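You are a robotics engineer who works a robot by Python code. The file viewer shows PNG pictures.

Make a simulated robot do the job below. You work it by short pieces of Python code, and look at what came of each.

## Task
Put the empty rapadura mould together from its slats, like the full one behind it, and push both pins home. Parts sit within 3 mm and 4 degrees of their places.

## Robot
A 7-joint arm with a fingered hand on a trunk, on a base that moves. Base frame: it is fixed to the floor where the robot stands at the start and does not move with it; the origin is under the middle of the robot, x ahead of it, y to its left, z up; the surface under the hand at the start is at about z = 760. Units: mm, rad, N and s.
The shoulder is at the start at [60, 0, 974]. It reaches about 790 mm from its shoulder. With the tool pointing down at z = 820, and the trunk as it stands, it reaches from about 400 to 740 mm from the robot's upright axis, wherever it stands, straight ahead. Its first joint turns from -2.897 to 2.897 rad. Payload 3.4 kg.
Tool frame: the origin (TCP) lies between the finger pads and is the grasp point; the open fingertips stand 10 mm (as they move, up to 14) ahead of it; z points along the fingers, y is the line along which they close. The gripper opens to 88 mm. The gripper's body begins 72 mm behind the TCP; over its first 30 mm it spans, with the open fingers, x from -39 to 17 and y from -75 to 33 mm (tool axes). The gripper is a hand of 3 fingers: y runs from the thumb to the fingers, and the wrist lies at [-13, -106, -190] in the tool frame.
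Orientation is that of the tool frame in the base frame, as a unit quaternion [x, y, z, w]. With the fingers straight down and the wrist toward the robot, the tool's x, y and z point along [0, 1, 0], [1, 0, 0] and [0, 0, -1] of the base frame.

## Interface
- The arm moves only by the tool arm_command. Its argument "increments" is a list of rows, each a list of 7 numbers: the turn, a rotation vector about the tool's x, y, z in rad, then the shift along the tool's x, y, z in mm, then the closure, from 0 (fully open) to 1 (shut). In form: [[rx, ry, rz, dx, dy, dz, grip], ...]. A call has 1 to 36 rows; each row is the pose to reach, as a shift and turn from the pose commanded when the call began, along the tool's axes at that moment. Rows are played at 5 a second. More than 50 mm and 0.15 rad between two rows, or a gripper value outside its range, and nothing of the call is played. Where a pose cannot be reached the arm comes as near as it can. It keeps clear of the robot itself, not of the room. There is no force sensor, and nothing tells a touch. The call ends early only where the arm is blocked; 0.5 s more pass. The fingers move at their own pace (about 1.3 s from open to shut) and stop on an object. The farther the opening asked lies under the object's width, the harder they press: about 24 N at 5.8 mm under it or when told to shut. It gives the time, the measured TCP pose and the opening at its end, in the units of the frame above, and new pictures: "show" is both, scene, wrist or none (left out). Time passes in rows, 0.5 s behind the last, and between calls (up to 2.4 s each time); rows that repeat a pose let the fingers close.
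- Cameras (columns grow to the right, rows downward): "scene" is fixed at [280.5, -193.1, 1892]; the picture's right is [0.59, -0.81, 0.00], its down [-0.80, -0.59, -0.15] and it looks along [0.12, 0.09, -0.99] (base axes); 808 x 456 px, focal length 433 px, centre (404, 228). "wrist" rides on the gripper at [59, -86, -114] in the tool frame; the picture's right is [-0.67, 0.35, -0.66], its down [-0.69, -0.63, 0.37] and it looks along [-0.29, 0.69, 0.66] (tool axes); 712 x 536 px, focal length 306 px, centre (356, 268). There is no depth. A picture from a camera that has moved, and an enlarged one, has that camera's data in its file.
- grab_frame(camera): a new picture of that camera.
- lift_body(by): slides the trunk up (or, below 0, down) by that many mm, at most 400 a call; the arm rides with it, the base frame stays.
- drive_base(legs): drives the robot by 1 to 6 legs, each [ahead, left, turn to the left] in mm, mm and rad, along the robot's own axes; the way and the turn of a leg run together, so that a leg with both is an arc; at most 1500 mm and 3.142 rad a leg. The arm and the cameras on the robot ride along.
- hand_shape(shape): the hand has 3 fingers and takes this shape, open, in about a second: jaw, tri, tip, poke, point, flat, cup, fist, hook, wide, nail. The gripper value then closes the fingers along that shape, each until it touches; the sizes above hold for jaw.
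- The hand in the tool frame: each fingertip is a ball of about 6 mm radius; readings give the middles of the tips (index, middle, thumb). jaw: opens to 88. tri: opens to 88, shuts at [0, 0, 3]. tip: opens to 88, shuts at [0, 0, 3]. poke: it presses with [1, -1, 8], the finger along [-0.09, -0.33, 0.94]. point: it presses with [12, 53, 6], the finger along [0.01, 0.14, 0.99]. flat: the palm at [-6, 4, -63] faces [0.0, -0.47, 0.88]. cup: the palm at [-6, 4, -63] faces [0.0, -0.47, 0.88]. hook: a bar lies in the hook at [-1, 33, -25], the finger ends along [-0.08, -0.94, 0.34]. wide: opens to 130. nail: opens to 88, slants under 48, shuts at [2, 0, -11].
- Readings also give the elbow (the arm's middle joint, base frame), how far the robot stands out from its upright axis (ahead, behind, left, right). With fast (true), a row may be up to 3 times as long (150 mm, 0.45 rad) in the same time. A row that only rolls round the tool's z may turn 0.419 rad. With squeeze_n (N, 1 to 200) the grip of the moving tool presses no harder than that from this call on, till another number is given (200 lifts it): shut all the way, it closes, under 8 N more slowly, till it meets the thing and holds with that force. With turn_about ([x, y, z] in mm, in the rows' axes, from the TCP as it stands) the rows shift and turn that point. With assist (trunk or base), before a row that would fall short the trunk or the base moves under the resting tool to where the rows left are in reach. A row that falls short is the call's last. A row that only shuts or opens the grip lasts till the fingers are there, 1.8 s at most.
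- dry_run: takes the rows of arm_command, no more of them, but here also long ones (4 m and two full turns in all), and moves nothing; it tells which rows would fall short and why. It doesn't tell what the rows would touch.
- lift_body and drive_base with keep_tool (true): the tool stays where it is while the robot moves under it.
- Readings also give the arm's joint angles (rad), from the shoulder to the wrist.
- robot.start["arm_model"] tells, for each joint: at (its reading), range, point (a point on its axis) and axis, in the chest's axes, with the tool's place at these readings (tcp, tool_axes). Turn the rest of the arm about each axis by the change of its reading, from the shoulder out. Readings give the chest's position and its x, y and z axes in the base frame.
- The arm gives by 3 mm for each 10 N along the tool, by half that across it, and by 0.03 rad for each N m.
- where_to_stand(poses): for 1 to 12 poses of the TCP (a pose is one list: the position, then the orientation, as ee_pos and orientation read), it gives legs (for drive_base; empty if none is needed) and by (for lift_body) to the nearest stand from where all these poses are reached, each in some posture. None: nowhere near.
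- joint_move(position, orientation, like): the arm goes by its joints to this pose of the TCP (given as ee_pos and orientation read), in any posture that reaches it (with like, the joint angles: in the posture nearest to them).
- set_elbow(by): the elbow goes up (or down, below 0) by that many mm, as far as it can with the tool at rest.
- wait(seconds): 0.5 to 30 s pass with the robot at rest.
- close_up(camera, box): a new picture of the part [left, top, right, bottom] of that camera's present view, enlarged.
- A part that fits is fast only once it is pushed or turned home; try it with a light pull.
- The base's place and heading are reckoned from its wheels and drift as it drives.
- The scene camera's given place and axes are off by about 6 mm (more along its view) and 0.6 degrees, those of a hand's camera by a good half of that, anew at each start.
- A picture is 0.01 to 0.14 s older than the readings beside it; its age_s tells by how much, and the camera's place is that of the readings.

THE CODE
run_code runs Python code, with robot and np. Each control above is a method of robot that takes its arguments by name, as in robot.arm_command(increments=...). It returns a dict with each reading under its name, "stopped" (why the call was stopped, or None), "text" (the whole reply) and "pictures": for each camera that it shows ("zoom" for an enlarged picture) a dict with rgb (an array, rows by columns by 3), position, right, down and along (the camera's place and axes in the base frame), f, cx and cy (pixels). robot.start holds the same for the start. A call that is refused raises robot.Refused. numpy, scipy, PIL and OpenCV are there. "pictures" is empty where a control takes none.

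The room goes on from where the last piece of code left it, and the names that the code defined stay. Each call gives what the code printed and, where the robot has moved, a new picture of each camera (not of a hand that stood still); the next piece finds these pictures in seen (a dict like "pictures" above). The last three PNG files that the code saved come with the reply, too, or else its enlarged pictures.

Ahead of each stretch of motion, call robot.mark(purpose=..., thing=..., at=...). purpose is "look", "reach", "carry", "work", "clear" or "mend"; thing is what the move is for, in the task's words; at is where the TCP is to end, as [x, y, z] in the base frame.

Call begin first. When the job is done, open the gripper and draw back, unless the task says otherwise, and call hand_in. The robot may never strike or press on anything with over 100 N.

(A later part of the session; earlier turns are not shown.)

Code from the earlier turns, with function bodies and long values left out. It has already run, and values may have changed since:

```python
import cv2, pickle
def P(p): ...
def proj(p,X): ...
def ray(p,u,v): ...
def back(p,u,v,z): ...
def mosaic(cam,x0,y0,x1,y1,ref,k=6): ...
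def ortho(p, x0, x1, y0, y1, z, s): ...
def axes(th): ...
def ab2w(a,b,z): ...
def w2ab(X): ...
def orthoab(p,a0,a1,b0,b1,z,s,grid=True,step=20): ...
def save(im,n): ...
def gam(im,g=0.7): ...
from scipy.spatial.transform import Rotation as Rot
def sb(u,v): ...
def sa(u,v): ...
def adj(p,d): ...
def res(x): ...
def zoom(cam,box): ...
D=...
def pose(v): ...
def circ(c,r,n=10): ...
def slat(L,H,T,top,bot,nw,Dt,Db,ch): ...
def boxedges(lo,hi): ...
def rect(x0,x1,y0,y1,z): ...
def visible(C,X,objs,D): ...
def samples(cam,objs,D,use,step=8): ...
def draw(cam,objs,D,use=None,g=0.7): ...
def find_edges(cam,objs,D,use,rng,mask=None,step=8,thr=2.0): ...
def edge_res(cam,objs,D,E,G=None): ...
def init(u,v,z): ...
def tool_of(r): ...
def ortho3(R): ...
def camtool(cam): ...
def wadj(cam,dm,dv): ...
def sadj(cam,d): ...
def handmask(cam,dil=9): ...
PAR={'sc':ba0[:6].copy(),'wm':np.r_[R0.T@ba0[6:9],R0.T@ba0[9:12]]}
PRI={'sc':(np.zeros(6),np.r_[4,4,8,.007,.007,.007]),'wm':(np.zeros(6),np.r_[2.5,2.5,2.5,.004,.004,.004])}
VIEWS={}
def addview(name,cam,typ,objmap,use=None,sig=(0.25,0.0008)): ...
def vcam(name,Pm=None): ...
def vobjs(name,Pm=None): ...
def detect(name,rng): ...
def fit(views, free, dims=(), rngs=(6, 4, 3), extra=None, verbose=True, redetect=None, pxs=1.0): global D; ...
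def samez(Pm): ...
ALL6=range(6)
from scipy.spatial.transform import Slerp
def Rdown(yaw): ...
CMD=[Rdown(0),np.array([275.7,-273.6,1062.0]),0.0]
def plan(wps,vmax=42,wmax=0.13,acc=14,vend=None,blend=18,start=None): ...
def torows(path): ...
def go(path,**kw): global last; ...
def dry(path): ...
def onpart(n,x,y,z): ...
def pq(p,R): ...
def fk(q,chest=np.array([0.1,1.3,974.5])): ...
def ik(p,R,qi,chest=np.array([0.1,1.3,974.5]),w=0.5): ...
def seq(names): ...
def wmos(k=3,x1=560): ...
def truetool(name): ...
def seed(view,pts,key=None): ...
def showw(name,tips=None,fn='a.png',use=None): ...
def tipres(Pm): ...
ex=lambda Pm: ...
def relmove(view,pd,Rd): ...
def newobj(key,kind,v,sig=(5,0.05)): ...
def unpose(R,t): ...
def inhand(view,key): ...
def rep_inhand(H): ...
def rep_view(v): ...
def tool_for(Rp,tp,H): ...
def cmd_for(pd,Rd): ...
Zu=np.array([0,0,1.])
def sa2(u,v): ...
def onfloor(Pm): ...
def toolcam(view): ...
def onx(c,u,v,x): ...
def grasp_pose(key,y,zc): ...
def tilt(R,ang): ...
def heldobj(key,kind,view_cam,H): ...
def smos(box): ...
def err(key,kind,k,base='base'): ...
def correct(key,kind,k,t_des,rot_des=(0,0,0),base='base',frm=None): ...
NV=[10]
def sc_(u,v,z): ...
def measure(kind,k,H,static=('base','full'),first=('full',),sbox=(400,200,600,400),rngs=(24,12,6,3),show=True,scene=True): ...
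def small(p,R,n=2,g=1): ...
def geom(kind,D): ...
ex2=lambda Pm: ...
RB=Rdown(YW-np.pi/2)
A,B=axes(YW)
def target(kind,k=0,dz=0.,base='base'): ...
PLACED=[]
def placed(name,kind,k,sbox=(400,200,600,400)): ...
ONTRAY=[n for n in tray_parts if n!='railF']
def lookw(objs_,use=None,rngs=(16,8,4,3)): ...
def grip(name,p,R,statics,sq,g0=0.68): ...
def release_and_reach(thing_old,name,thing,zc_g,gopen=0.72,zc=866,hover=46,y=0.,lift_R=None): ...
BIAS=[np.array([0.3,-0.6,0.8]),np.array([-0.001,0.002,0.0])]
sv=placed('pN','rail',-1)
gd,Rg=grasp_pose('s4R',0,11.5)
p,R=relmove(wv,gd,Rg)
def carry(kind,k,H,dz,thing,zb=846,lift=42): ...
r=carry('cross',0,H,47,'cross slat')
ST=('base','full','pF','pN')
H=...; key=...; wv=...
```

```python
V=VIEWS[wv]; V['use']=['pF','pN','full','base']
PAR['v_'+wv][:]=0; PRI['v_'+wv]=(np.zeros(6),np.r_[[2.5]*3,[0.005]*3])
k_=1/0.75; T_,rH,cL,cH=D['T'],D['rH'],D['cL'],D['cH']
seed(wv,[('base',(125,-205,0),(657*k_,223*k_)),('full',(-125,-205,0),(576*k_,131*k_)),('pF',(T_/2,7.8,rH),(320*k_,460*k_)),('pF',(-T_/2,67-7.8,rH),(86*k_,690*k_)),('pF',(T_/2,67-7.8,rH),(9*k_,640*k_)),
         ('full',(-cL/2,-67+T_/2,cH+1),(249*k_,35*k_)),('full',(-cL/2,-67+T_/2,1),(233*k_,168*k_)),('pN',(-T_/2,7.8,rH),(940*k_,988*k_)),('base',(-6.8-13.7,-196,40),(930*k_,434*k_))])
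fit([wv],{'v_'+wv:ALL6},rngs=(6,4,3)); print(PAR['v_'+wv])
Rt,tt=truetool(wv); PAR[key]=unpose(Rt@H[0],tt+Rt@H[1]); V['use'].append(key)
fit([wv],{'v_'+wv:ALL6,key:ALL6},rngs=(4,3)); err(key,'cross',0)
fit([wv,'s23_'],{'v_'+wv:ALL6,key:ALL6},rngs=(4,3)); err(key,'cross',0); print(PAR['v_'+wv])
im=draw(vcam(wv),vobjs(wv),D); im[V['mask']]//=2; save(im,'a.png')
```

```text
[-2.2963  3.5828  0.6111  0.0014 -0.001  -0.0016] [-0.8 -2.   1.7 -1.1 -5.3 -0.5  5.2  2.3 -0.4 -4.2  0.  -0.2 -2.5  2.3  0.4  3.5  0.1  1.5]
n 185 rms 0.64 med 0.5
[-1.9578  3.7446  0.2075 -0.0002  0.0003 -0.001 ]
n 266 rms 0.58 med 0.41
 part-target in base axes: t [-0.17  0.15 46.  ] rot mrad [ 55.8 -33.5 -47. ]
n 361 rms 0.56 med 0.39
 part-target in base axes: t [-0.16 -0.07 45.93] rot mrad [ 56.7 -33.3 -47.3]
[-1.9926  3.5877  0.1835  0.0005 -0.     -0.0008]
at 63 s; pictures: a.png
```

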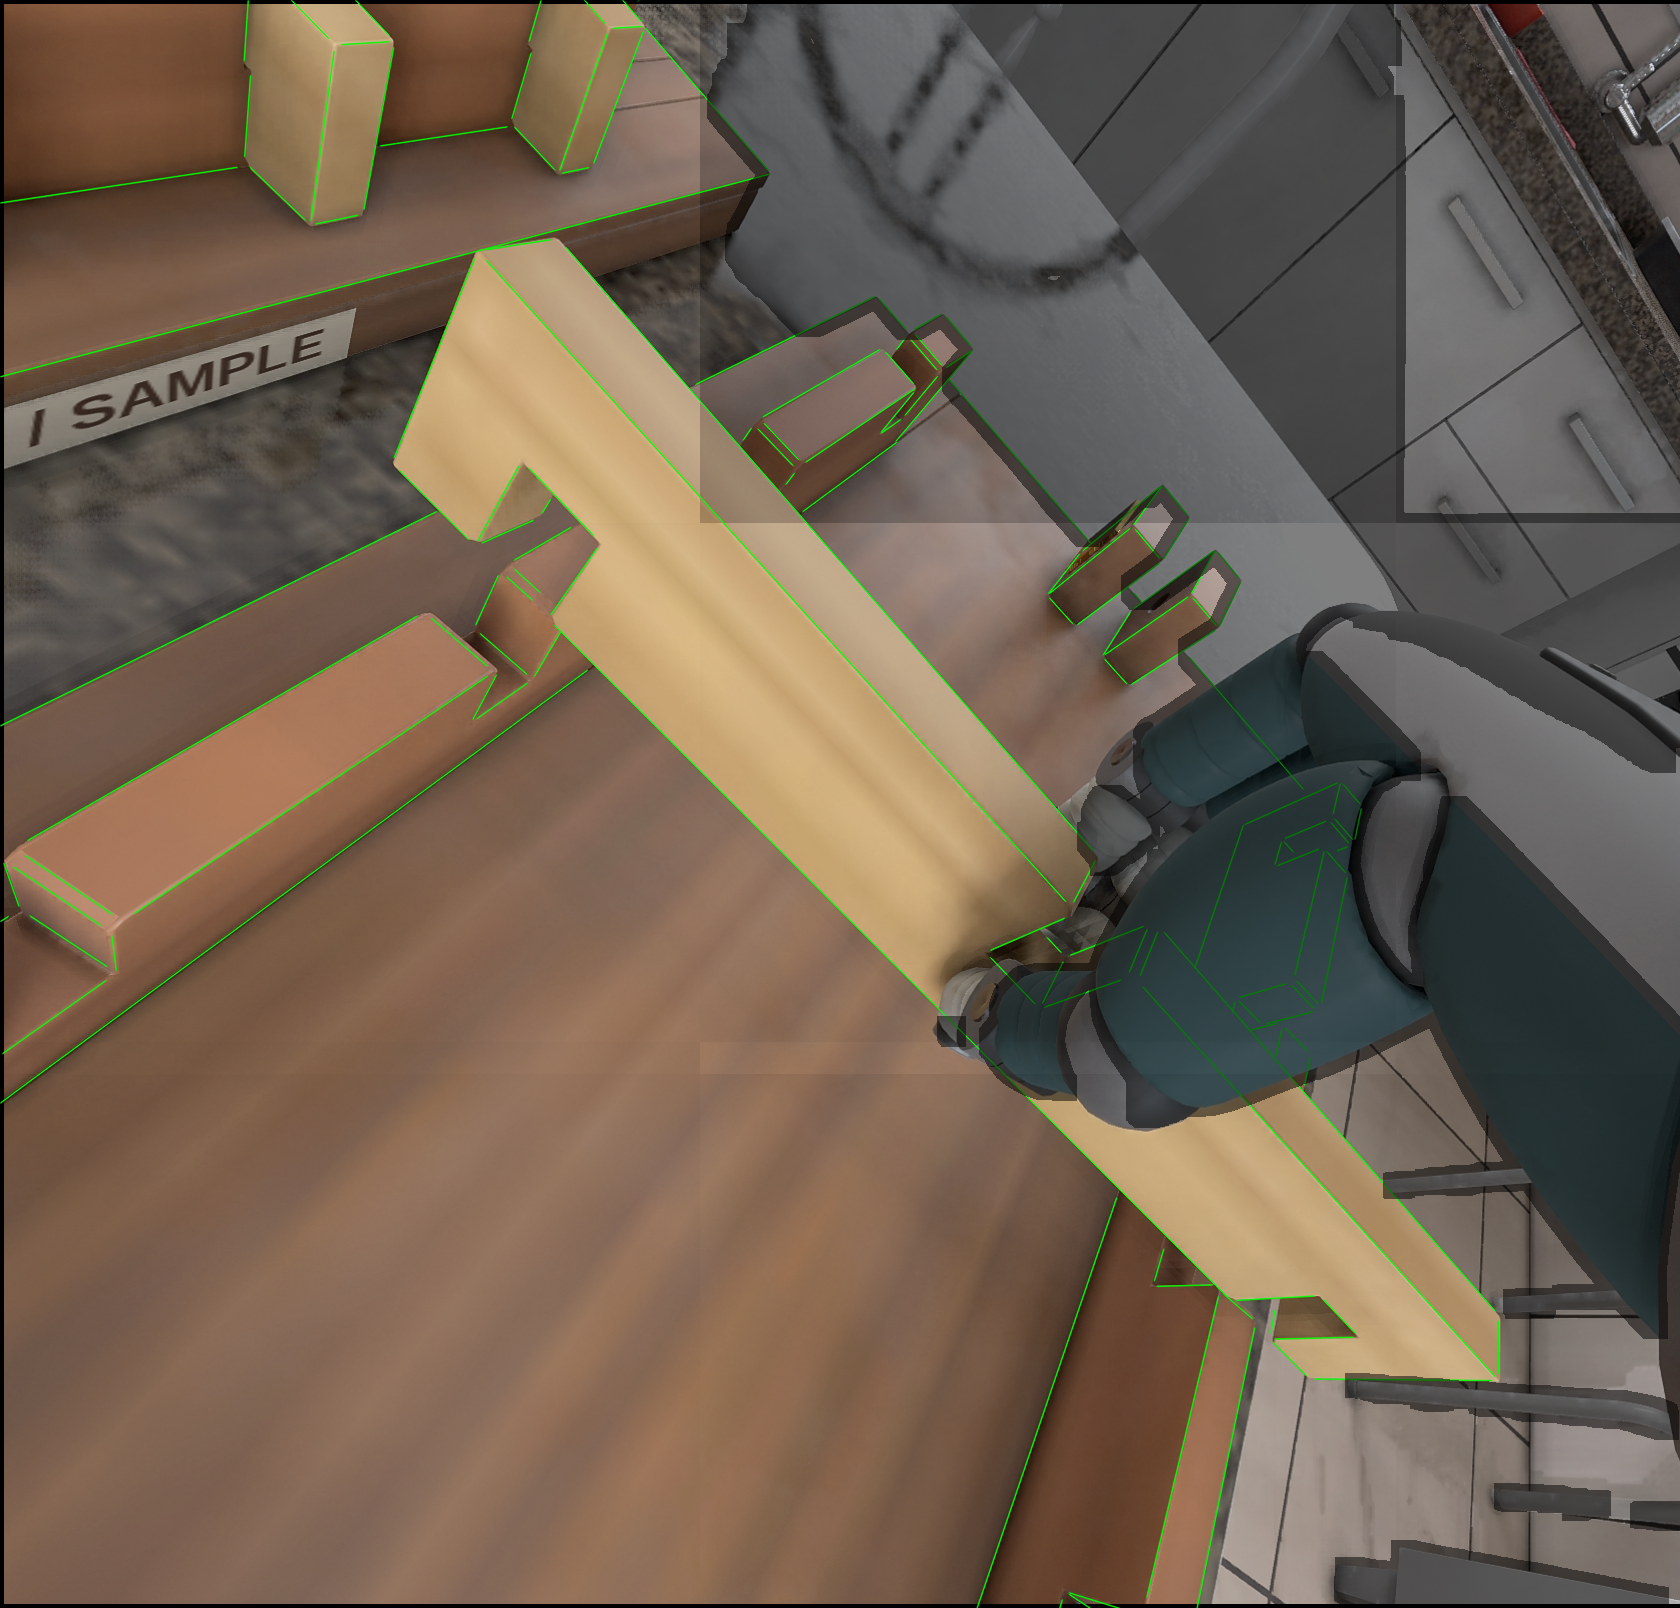

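```python
print(camtool(V['cam'])[1]-np.array(last['ee_pos']))
fit([wv,'s23_',sv],{'v_'+wv:ALL6,key:ALL6,'pF':ALL6,'pN':ALL6},rngs=(3,)); err('pF','rail',1); err('pN','rail',-1); err(key,'cross',0)
H=inhand(wv,key); DV0=PAR['v_'+wv].copy(); DV0[3:]=0
def measure(kind,k,H,static,dv0=None,sbox=(400,200,600,400),rngs=(24,12,6,3),show=True,scene=True,free_static=(),errf=None):
    NV[0]+=1; n=NV[0]; key=f'h{n}'; wv=f'w{n}'; sv=f's{n}_'; errf=errf or (lambda key: err(key,kind,k))
    wm_=wmos(); heldobj(key,kind,wm_,H)
    addview(wv,wm_,'w',[key]+list(static),sig=(1.0,0.002)); V=VIEWS[wv]
    dv0=np.zeros(6) if dv0 is None else dv0
    PAR['v_'+wv]=dv0.copy(); PRI['v_'+wv]=(dv0.copy(),PRI['v_'+wv][1]); PAR[key][:3]+=dv0[:3]
    V['use']=[key]; fit([wv],{key:ALL6},rngs=rngs,verbose=False); H=inhand(wv,key)
    V['use']=list(static); best=None
    for d in [(0,0,0),(1.2,0,0),(-1.2,0,0),(0,1.2,0),(0,-1.2,0),(0,0,1.2),(0,0,-1.2)]:
        PAR['v_'+wv]=dv0+np.r_[d,0,0,0]; fit([wv],{'v_'+wv:ALL6},rngs=(10,5,3),verbose=False)
        e=edge_res(vcam(wv),vobjs(wv),D,V['E']); s=np.exp(-e**2).sum()
        if best is None or s>best[0]: best=(s,PAR['v_'+wv].copy())
    PAR['v_'+wv]=best[1]
    Rt,tt=truetool(wv); PAR[key]=unpose(Rt@H[0],tt+Rt@H[1]); PRI[key]=(PAR[key].copy(),PRI[key][1])
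    V['use']=[key]+list(static); fit([wv],{'v_'+wv:ALL6,key:ALL6},rngs=(4,3)); errf(key)
    if scene:
        addview(sv,smos(list(sbox)),'s',[key]+list(static),use=[key]+list(free_static))
        fr={'v_'+wv:ALL6,key:ALL6}; fr.update({n_:ALL6 for n_ in free_static})
        fit([wv,sv],fr,rngs=(4,3)); errf(key)
        for n_,kd,kk in PLACED:
            if n_ in free_static: print(n_,end=''); err(n_,kd,kk)
    rep_view(wv); H=inhand(wv,key); rep_inhand(H)
    if show:
        save(cv2.resize(draw(vcam(wv),vobjs(wv),D),None,fx=0.7,fy=0.7,interpolation=cv2.INTER_AREA),'a.png')
        if scene and show>1: save(draw(vcam(sv),vobjs(sv),D),'b.png')
    return key,H,wv
def notchline(k):
    Rb,tb=pose(PAR['base']); Q=[]
    for n,s in(('pF',1),('pN',-1)):
        R,t=pose(PAR[n]); Q.append(Rb.T@(R@np.array([0,k*D['p'],32.])+t-tb)-np.array([s*D['ga'],k*D['p'],0]))
    return (Q[0][0]+Q[1][0])/2,(Q[0][1]+Q[1][1])/2,(Q[0][1]-Q[1][1])/(2*D['ga'])*1000
def xsteps(key,k,zs):
    a_,b_,y_=notchline(k); return [correct(key,'cross',k,(a_,b_,z),(0,0,y_))+(1,) for z in zs]
print(notchline(0))
st=xsteps(key,0,[42,36,28,23.5])
r=go(small(st[0][0],st[0][1],2)+st[1:])
key,H,wv=measure('cross',0,H,ST,DV0,free_static=('pF','pN'))
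```

```text
[ 1.3485 -4.6148 -0.6206]
n 927 rms 0.56 med 0.34
 part-target in base axes: t [-0.37  0.5  -0.04] rot mrad [ 0.3 -0.3  0.3]
 part-target in base axes: t [ 0.19 -0.38 -0.07] rot mrad [0.  0.3 0.2]
 part-target in base axes: t [-0.2  -0.09 45.88] rot mrad [ 56.4 -33.7 -47.2]
(np.float64(-0.09196834649159769), np.float64(0.05574135370074712), np.float64(4.7509728098510955))
rows 5 stopped None t 64.8 pos [ 407.6 -385.8  824.1] meas-cmd [ 1.61 -1.06  0.97] rot(mrad) [ 4.3 -1.3 -1.7] w 6.9
 tips [[4.7, 7.9, 2.8], [-9.0, 8.2, 3.7], [0.9, -11.2, 2.0]] q [0.243, 0.674, -0.538, 1.613, -0.492, 0.644, 1.414] chest [0.3, 0.9, 973.6] base [-3.5, 1.1, 0.001]
n 249 rms 0.56 med 0.35
 part-target in base axes: t [-0.01  0.94 23.62] rot mrad [ 0.6 -3.8  4.2]
n 542 rms 0.55 med 0.31
 part-target in base axes: t [ 0.02  0.91 23.63] rot mrad [-0.7 -3.8  4.2]
pF part-target in base axes: t [-0.37  0.48 -0.04] rot mrad [0.3 0.  0.3]
pN part-target in base axes: t [ 0.21 -0.52 -0.13] rot mrad [-0.2  0.1  0.1]
 view w24 dv [-1.6911  2.4545  0.3877 -0.0012 -0.0003 -0.0001] true-cmd [-0.48 -0.57  0.  ] [ 5.7 -1.  -3. ]
 in hand: t [ 1.77 -2.51 15.11] rot(mrad, tool axes) [50.5 34.1 45.6]
at 65 s; pictures: scene, wrist, a.png
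```

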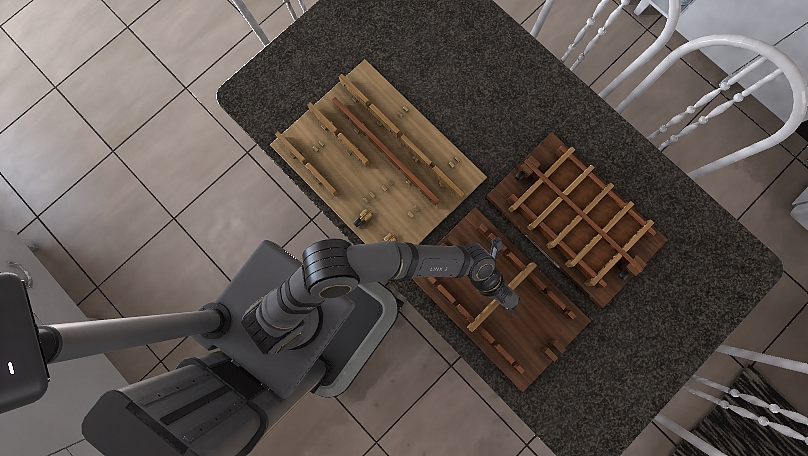

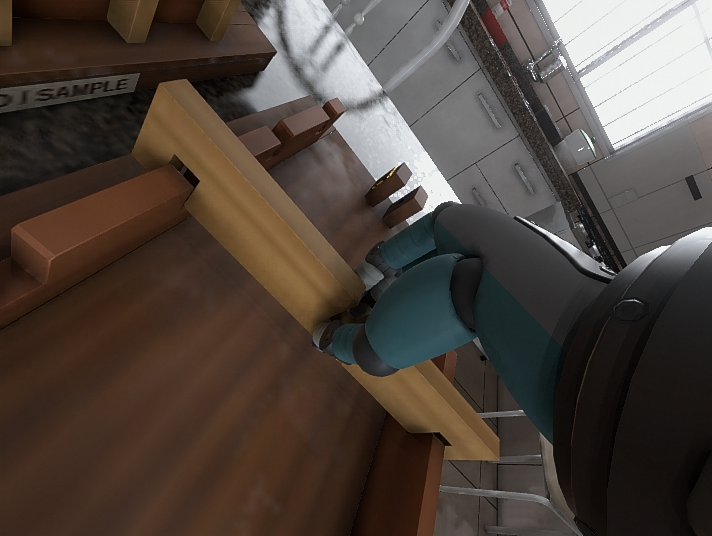

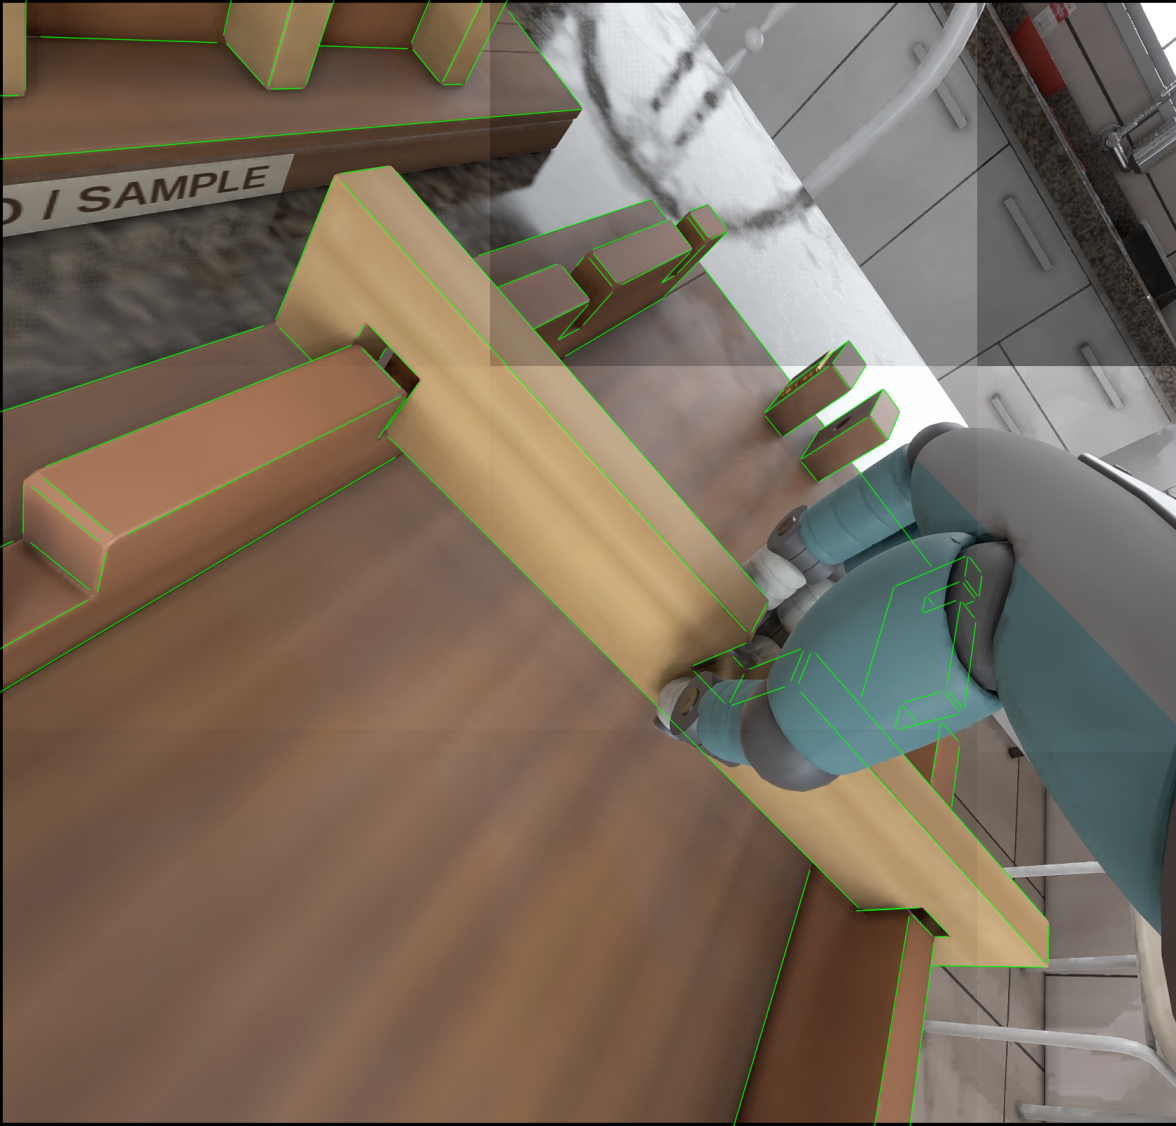

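```python
r=go(xsteps(key,0,[21,17,11,5,1,-1.2]))
key,H,wv=measure('cross',0,H,ST,DV0,free_static=('pF','pN'))
```

```text
rows 6 stopped None t 66.5 pos [ 405.5 -387.2  798.4] meas-cmd [-0.29 -1.55  0.09] rot(mrad) [ 3.  -4.9 -2.9] w 3.4
 tips [[5.4, 3.1, 2.1], [-9.2, 1.3, 1.9], [0.6, -3.0, 0.5]] q [0.239, 0.731, -0.545, 1.623, -0.494, 0.59, 1.452] chest [0.3, 0.9, 973.5] base [-3.5, 1.1, 0.001]
n 133 rms 0.62 med 0.38
 part-target in base axes: t [-1.59 -4.63  3.61] rot mrad [-269.5  -33.2   18. ]
n 370 rms 0.6 med 0.29
 part-target in base axes: t [-1.46 -4.89  3.03] rot mrad [-265.2  -42.9   26.4]
pF part-target in base axes: t [-0.27  0.62 -0.11] rot mrad [ 0.4 -0.1  0.4]
pN part-target in base axes: t [ 1.09 -0.38 -0.03] rot mrad [0.3 0.9 0.1]
 view w25 dv [-0.9799  1.5512  1.1833  0.0001  0.001   0.0007] true-cmd [-1.34  0.41 -0.24] [ 5.3 -4.6 -3.5]
 in hand: t [ 0.92  3.36 10.95] rot(mrad, tool axes) [-216.1   66.9   28.7]
at 66 s; pictures: scene, wrist, a.png
```

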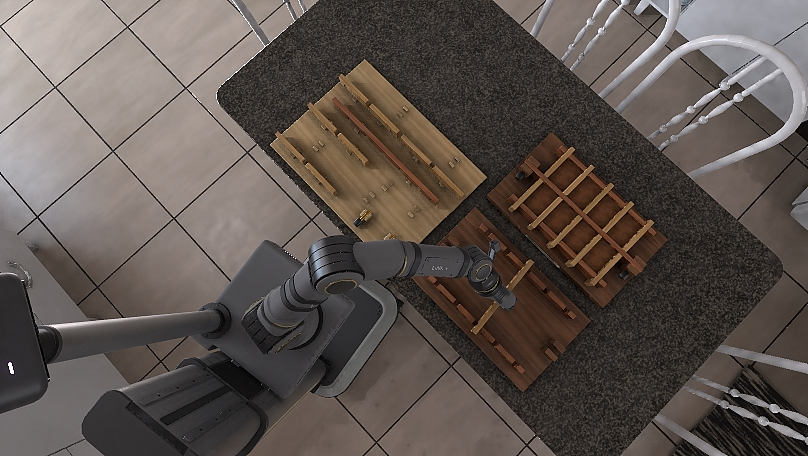

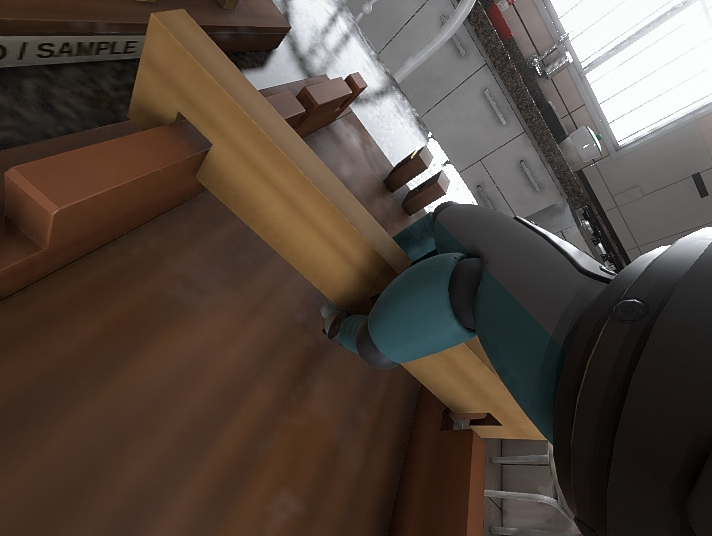

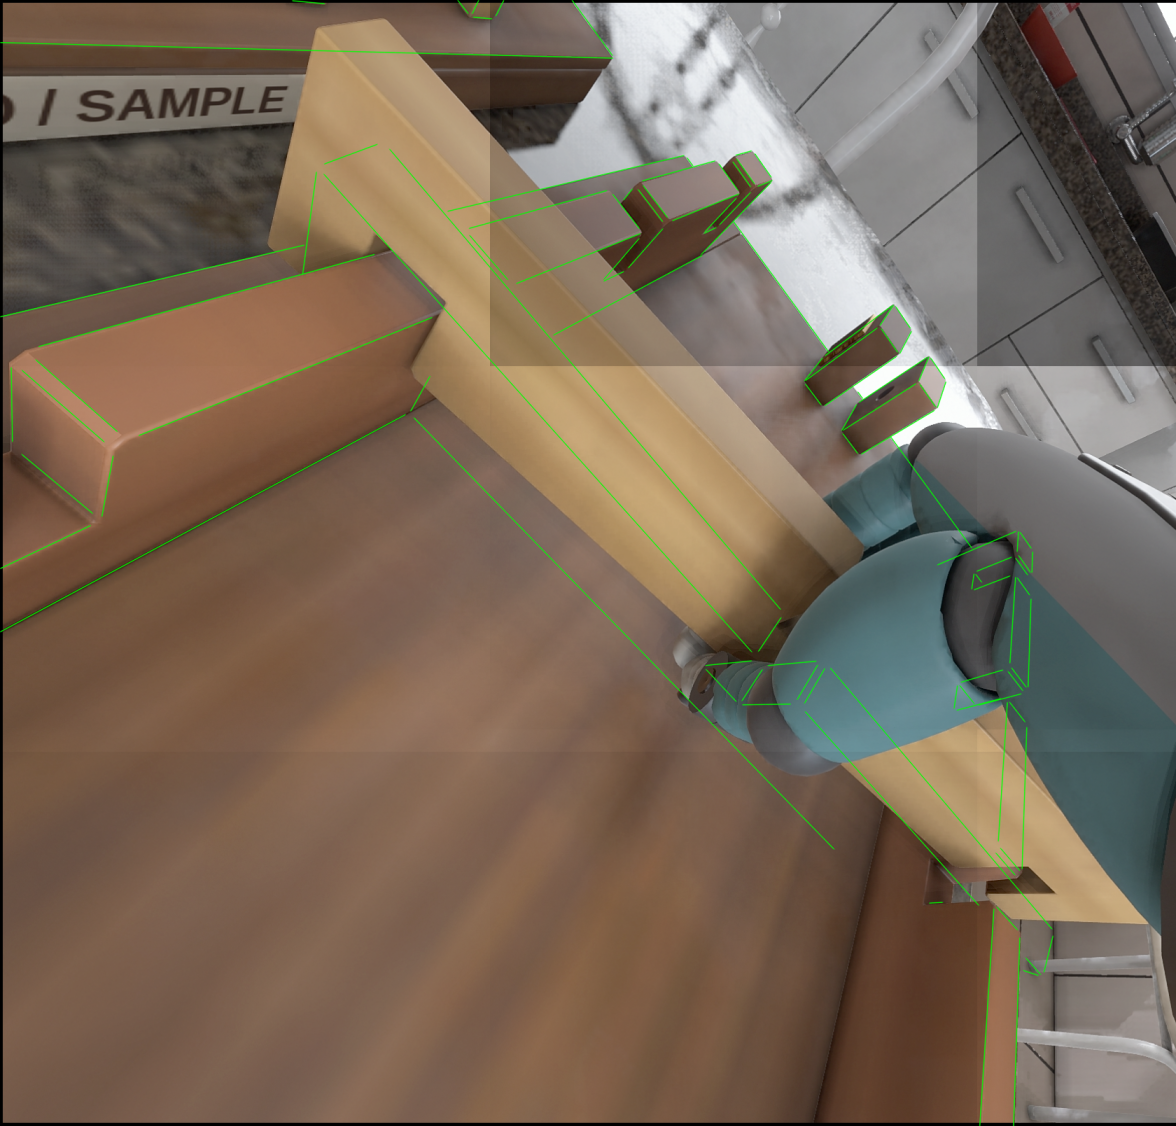

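```python
k_=1/0.7; ga,nw=D['ga'],D['nw']
# part frame: +y = far end (+a), -x = thumb side (+b)
seed(wv,[(key,(-T_/2,cL/2,cH),(317*k_,30*k_)),(key,(T_/2,cL/2,cH),(386*k_,18*k_)),(key,(-T_/2,cL/2,0),(268*k_,246*k_)),(key,(-T_/2,ga-nw/2,0),(412*k_,374*k_)),(key,(-T_/2,ga-nw/2,20),(447*k_,300*k_)),
   (key,(-T_/2,-ga+nw/2,20),(1030*k_,867*k_)),(key,(-T_/2,-ga-nw/2,20),(1056*k_,893*k_)),(key,(-T_/2,-cL/2,0),(1010*k_,918*k_))],key=key)
PRI[key]=(PAR[key].copy(),PRI[key][1])
svn=f's{NV[0]}_'
fit([wv],{'v_'+wv:ALL6,key:ALL6},rngs=(8,4,3)); err(key,'cross',0)
fit([wv,svn],{'v_'+wv:ALL6,key:ALL6,'pF':ALL6,'pN':ALL6},rngs=(5,3)); err(key,'cross',0); err('pF','rail',1); err('pN','rail',-1); rep_view(wv); rep_inhand(inhand(wv,key))
showw(wv,last['fingertips']); save(draw(vcam(svn),vobjs(svn),D)[300:900,300:950],'b.png')
z1=zoom('wrist',[130,90,249,200]); z2=zoom('wrist',[410,370,529,460])
save(np.hstack([gam(z1['rgb']),gam(z2['rgb'])]),'c.png')
```

```text
[ 406.7254 -386.0878  810.5931   -0.0176   -0.0844   -1.6454] [-0.3 -0.9  0.5  1.3  0.8 -2.8 -3.3 -2.9  1.4  5.2 -2.4 -1.2  0.7  0.7  3.1  0. ]
n 170 rms 0.57 med 0.35
 part-target in base axes: t [ 0.38 -1.26 26.21] rot mrad [-71.2  15.   92.7]
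n 461 rms 0.52 med 0.26
 part-target in base axes: t [ 0.48 -1.44 26.14] rot mrad [-72.2  15.3  91.6]
 part-target in base axes: t [-0.26  0.55 -0.  ] rot mrad [0.7 0.1 0.3]
 part-target in base axes: t [ 1.11 -0.42 -0.13] rot mrad [0.3 0.9 0.1]
 view w25 dv [-0.9094  1.2469  1.116  -0.0005  0.0013 -0.0001] true-cmd [-1.27  0.11 -0.3 ] [ 4.7 -4.3 -4.2]
 in hand: t [  2.19   0.88 -12.43] rot(mrad, tool axes) [-22.1  15.8 -41.3]
at 66 s; pictures: a.png, b.png, c.png
```

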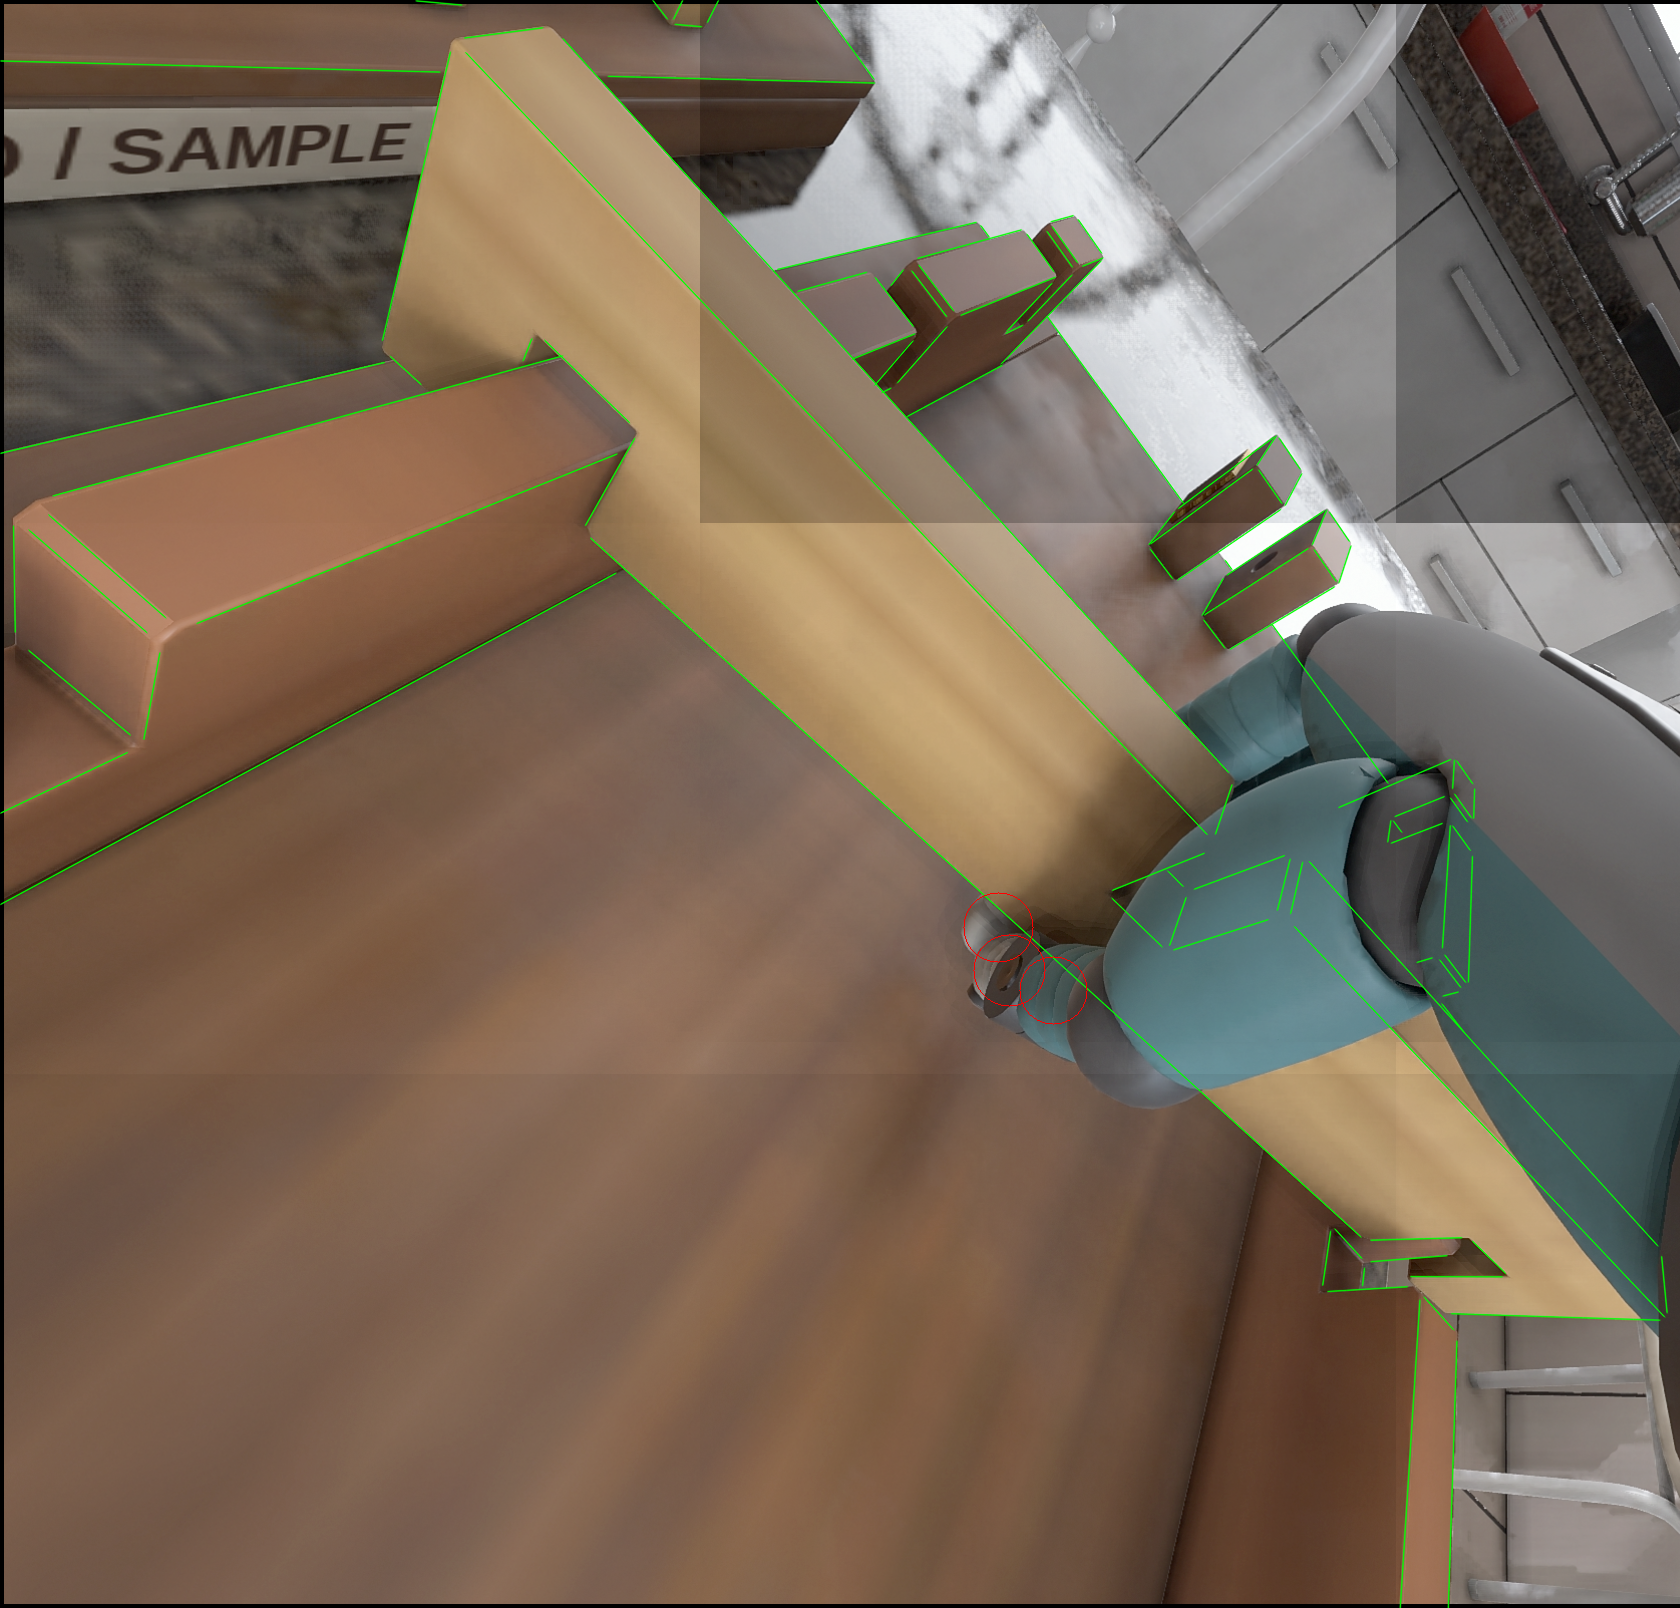

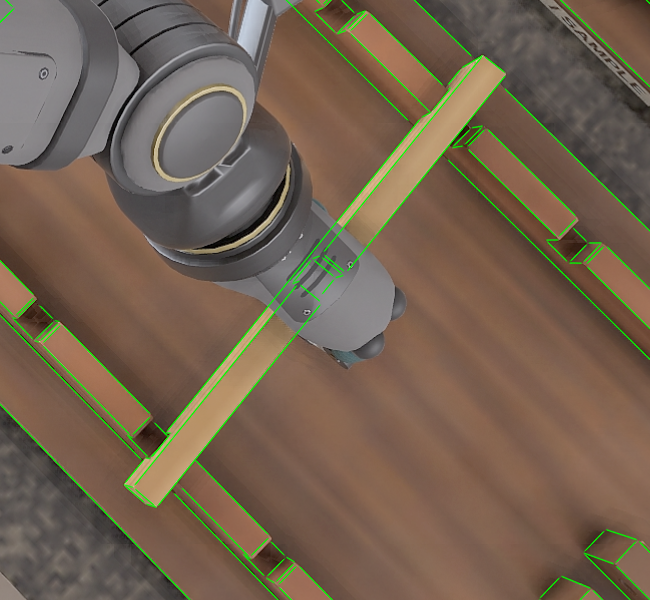

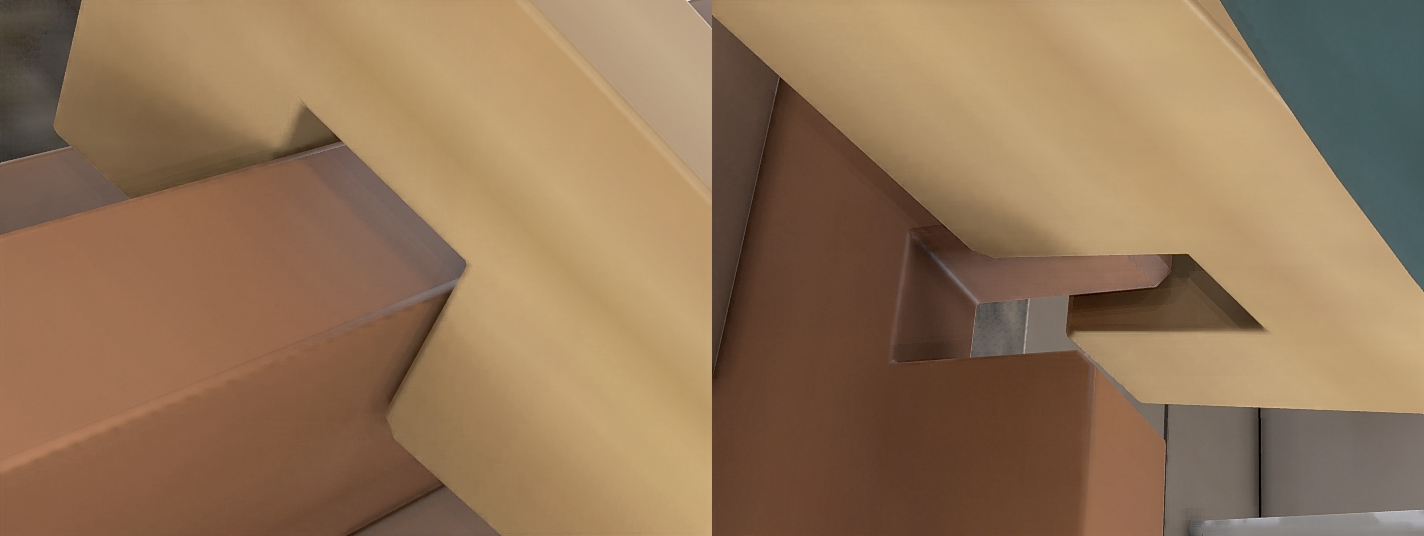

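```python
p0=CMD[1].copy(); R0_=CMD[0].copy()
Rn=Rot.from_rotvec([0,0,0.07]).as_matrix()@Rot.from_rotvec(-BIAS[1]).as_matrix()@RB
pn=p0+19.5*Zu
robot.mark(purpose='mend',thing='cross slat',at=[float(x) for x in pn])
sl=Slerp([0,1],Rot.from_matrix([R0_,Rn]))
path=[(p0,R0_,0.93),(p0,R0_,0.85),(p0,R0_,0.77),(p0+2*Zu,R0_,0.7),(p0+9*Zu,sl(0.4).as_matrix(),0.68),(p0+16*Zu,sl(0.8).as_matrix(),0.68),(pn,Rn,0.68)]
r=go(path)
def free_part(kind,k,guess,static,**kw):
    # a part that is not held: express the guess relative to the nominal tool pose
    w=robot.grab_frame(camera='wrist')['pictures']['wrist']; Rt,tt=camtool(w); tt=tt+kw['dv0'][:3]; R,t=guess
    return measure(kind,k,(Rt.T@R,Rt.T@(t-tt)),static,**kw)
Rg_,tg_=target('cross',0,19.3); Rg_=Rot.from_rotvec([0,0,0.088]).as_matrix()@Rg_
DV0=np.array([-1.4,2.3,0.6,0,0,0])
key,H,wv=free_part('cross',0,(Rg_,tg_-1.2*B),ST,dv0=DV0,free_static=('pF','pN'),show=2)
```

```text
rows 7 stopped None t 69.4 pos [ 404.5 -385.5  817.6] meas-cmd [-1.29  0.15 -0.21] rot(mrad) [-1.2 -0.1 -3. ] w 28.1
 tips [[5.6, 19.8, 3.2], [-10.0, 20.6, 3.4], [0.5, -21.4, 3.5]] q [0.305, 0.654, -0.49, 1.623, -0.443, 0.606, 1.346] chest [0.2, 0.9, 973.6] base [-3.5, 1.1, 0.001]
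n 188 rms 0.74 med 0.5
 part-target in base axes: t [ 1.29 -4.14 19.11] rot mrad [-127.    -5.6   49.5]
n 449 rms 0.6 med 0.31
 part-target in base axes: t [ 1.09 -3.26 20.96] rot mrad [-135.4  -11.3   55.5]
pF part-target in base axes: t [-1.39  0.61 -0.04] rot mrad [ 0.5 -1.7  0.1]
pN part-target in base axes: t [-0.07 -0.4  -0.11] rot mrad [ 0.1 -0.4  0.3]
 view w26 dv [-2.612   2.0436  0.0618 -0.0032  0.0051 -0.0008] true-cmd [-1.36 -0.15 -0.1 ] [-1.4  4.6 -2.1]
 in hand: t [ 3.16  1.89 12.49] rot(mrad, tool axes) [-135.2    9.4   12.4]
at 69 s; pictures: scene, wrist, a.png, b.png
```

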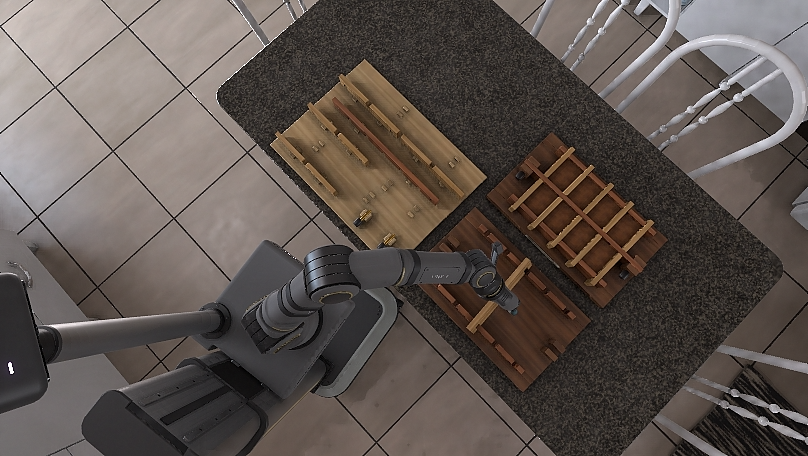

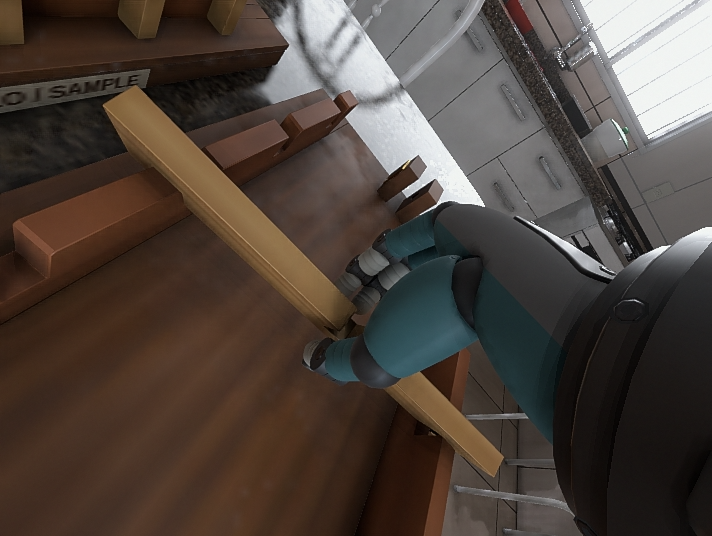

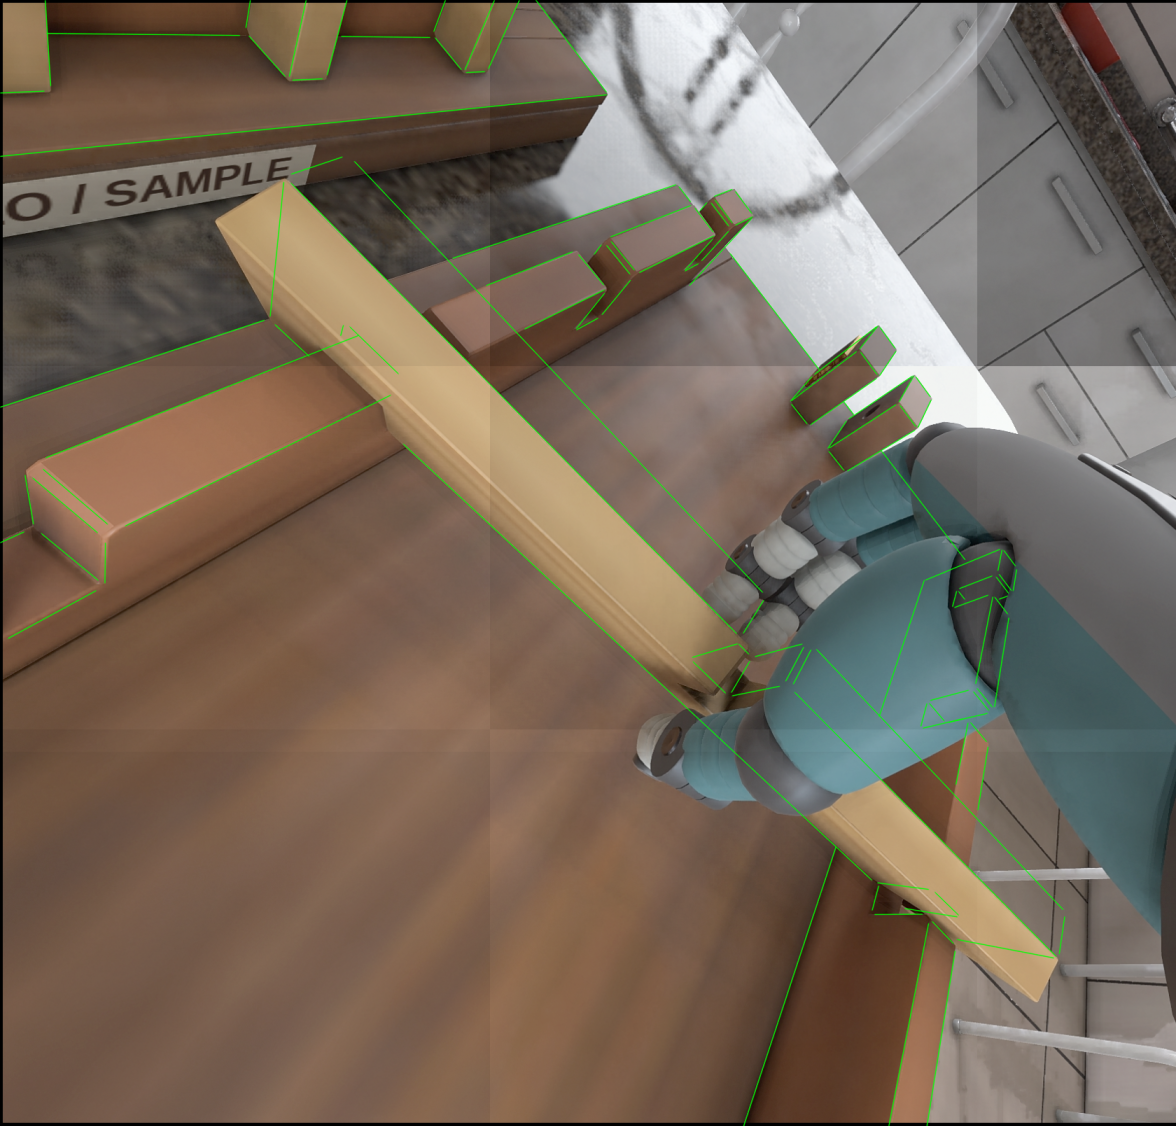

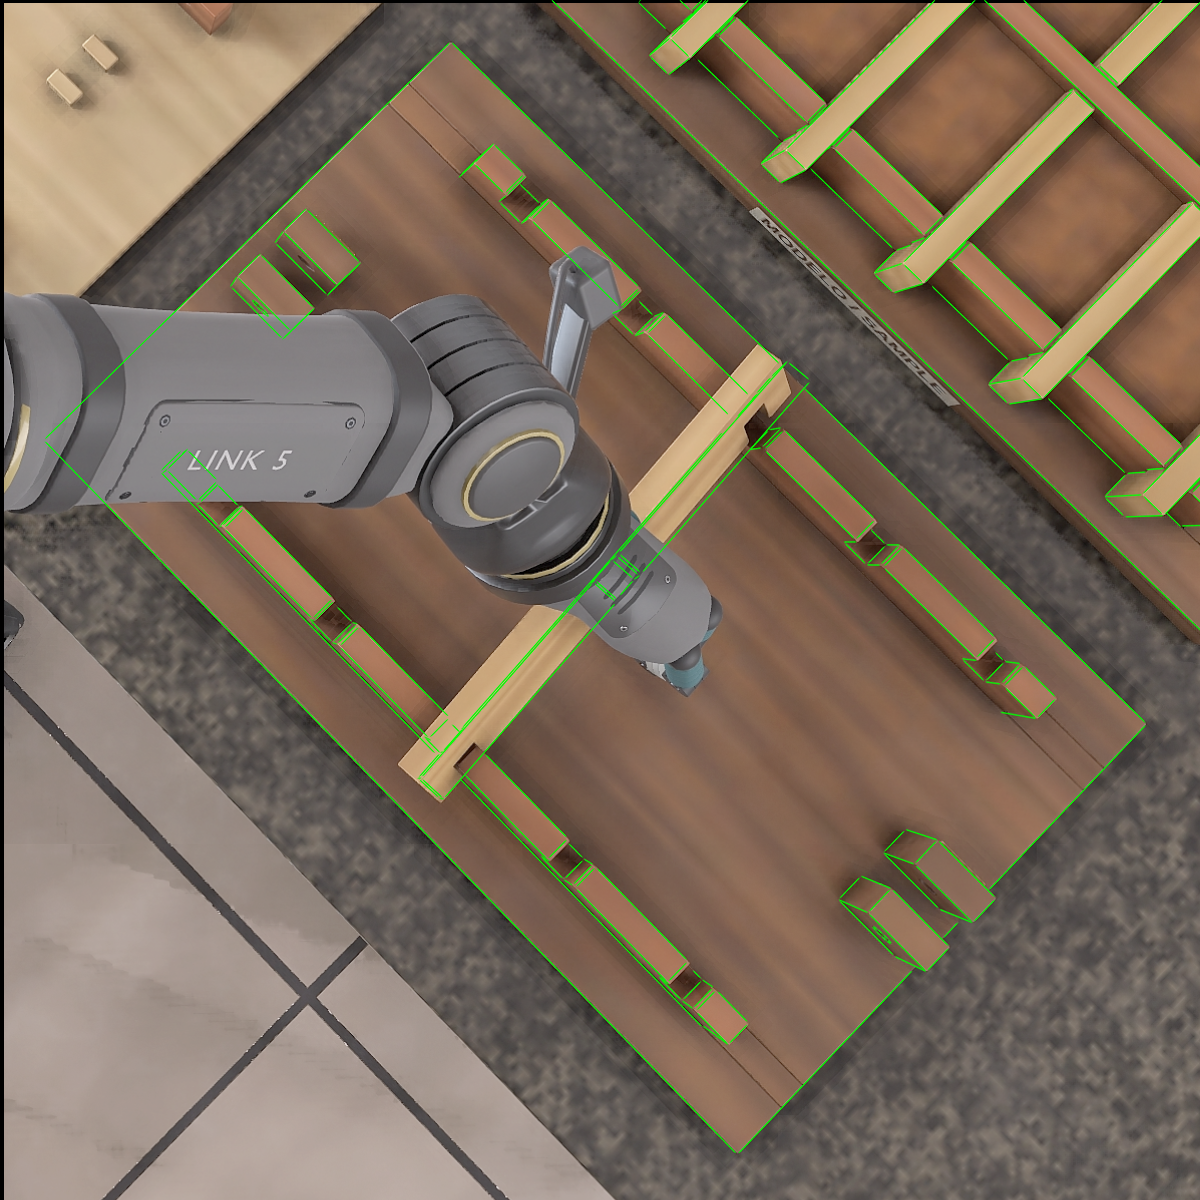

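```python
svn=f's{NV[0]}_'
PAR['v_'+wv]=DV0.copy(); V=VIEWS[wv]
seed(wv,[(key,(-T_/2,cL/2,cH),(215*k_,221*k_)),(key,(T_/2,cL/2,cH),(286*k_,178*k_)),(key,(-T_/2,cL/2,0),(272*k_,320*k_)),(key,(-T_/2,ga-nw/2,0),(389*k_,430*k_)),
   (key,(-T_/2,-cL/2,cH),(1037*k_,1002*k_)),(key,(T_/2,-cL/2,cH),(1058*k_,960*k_))],key=key)
PRI[key]=(PAR[key].copy(),PRI[key][1])
for n in('pF','pN'): PRI[n]=(PRI[n][0],np.r_[0.5,0.6,0.3,0.001,0.03,0.004])
fit([wv],{'v_'+wv:ALL6,key:ALL6},rngs=(10,5,3)); err(key,'cross',0)
fit([wv,svn],{'v_'+wv:ALL6,key:ALL6,'pF':ALL6,'pN':ALL6},rngs=(6,4,3)); err(key,'cross',0); err('pF','rail',1); err('pN','rail',-1); rep_view(wv); rep_inhand(inhand(wv,key))
showw(wv,last['fingertips']); save(draw(vcam(svn),vobjs(svn),D)[300:900,300:950],'b.png')
```

```text
[ 406.8561 -387.5903  807.5532    0.0415   -0.4655   -1.6697] [-1.2  0.7  1.1 -1.7  0.5  2.   0.3 -0.7 -0.8  1.2  0.2 -1.4]
n 236 rms 0.48 med 0.23
 part-target in base axes: t [-0.2  -3.38 22.05] rot mrad [-456.3  -40.3   64.3]
n 554 rms 0.54 med 0.29
 part-target in base axes: t [-0.2  -3.41 22.08] rot mrad [-457.7  -41.2   65. ]
 part-target in base axes: t [-0.33  0.45 -0.01] rot mrad [  0.6 -25.3   0.3]
 part-target in base axes: t [ 0.13 -0.45 -0.16] rot mrad [ 0.1 -5.3  0.2]
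 view w26 dv [-2.5845  2.0166  0.0397 -0.0034  0.0053 -0.0004] true-cmd [-1.33 -0.18 -0.12] [-1.7  4.9 -1.8]
 in hand: t [ 1.84  1.93 11.36] rot(mrad, tool axes) [-457.9   28.4    2.6]
at 69 s; pictures: a.png, b.png
```

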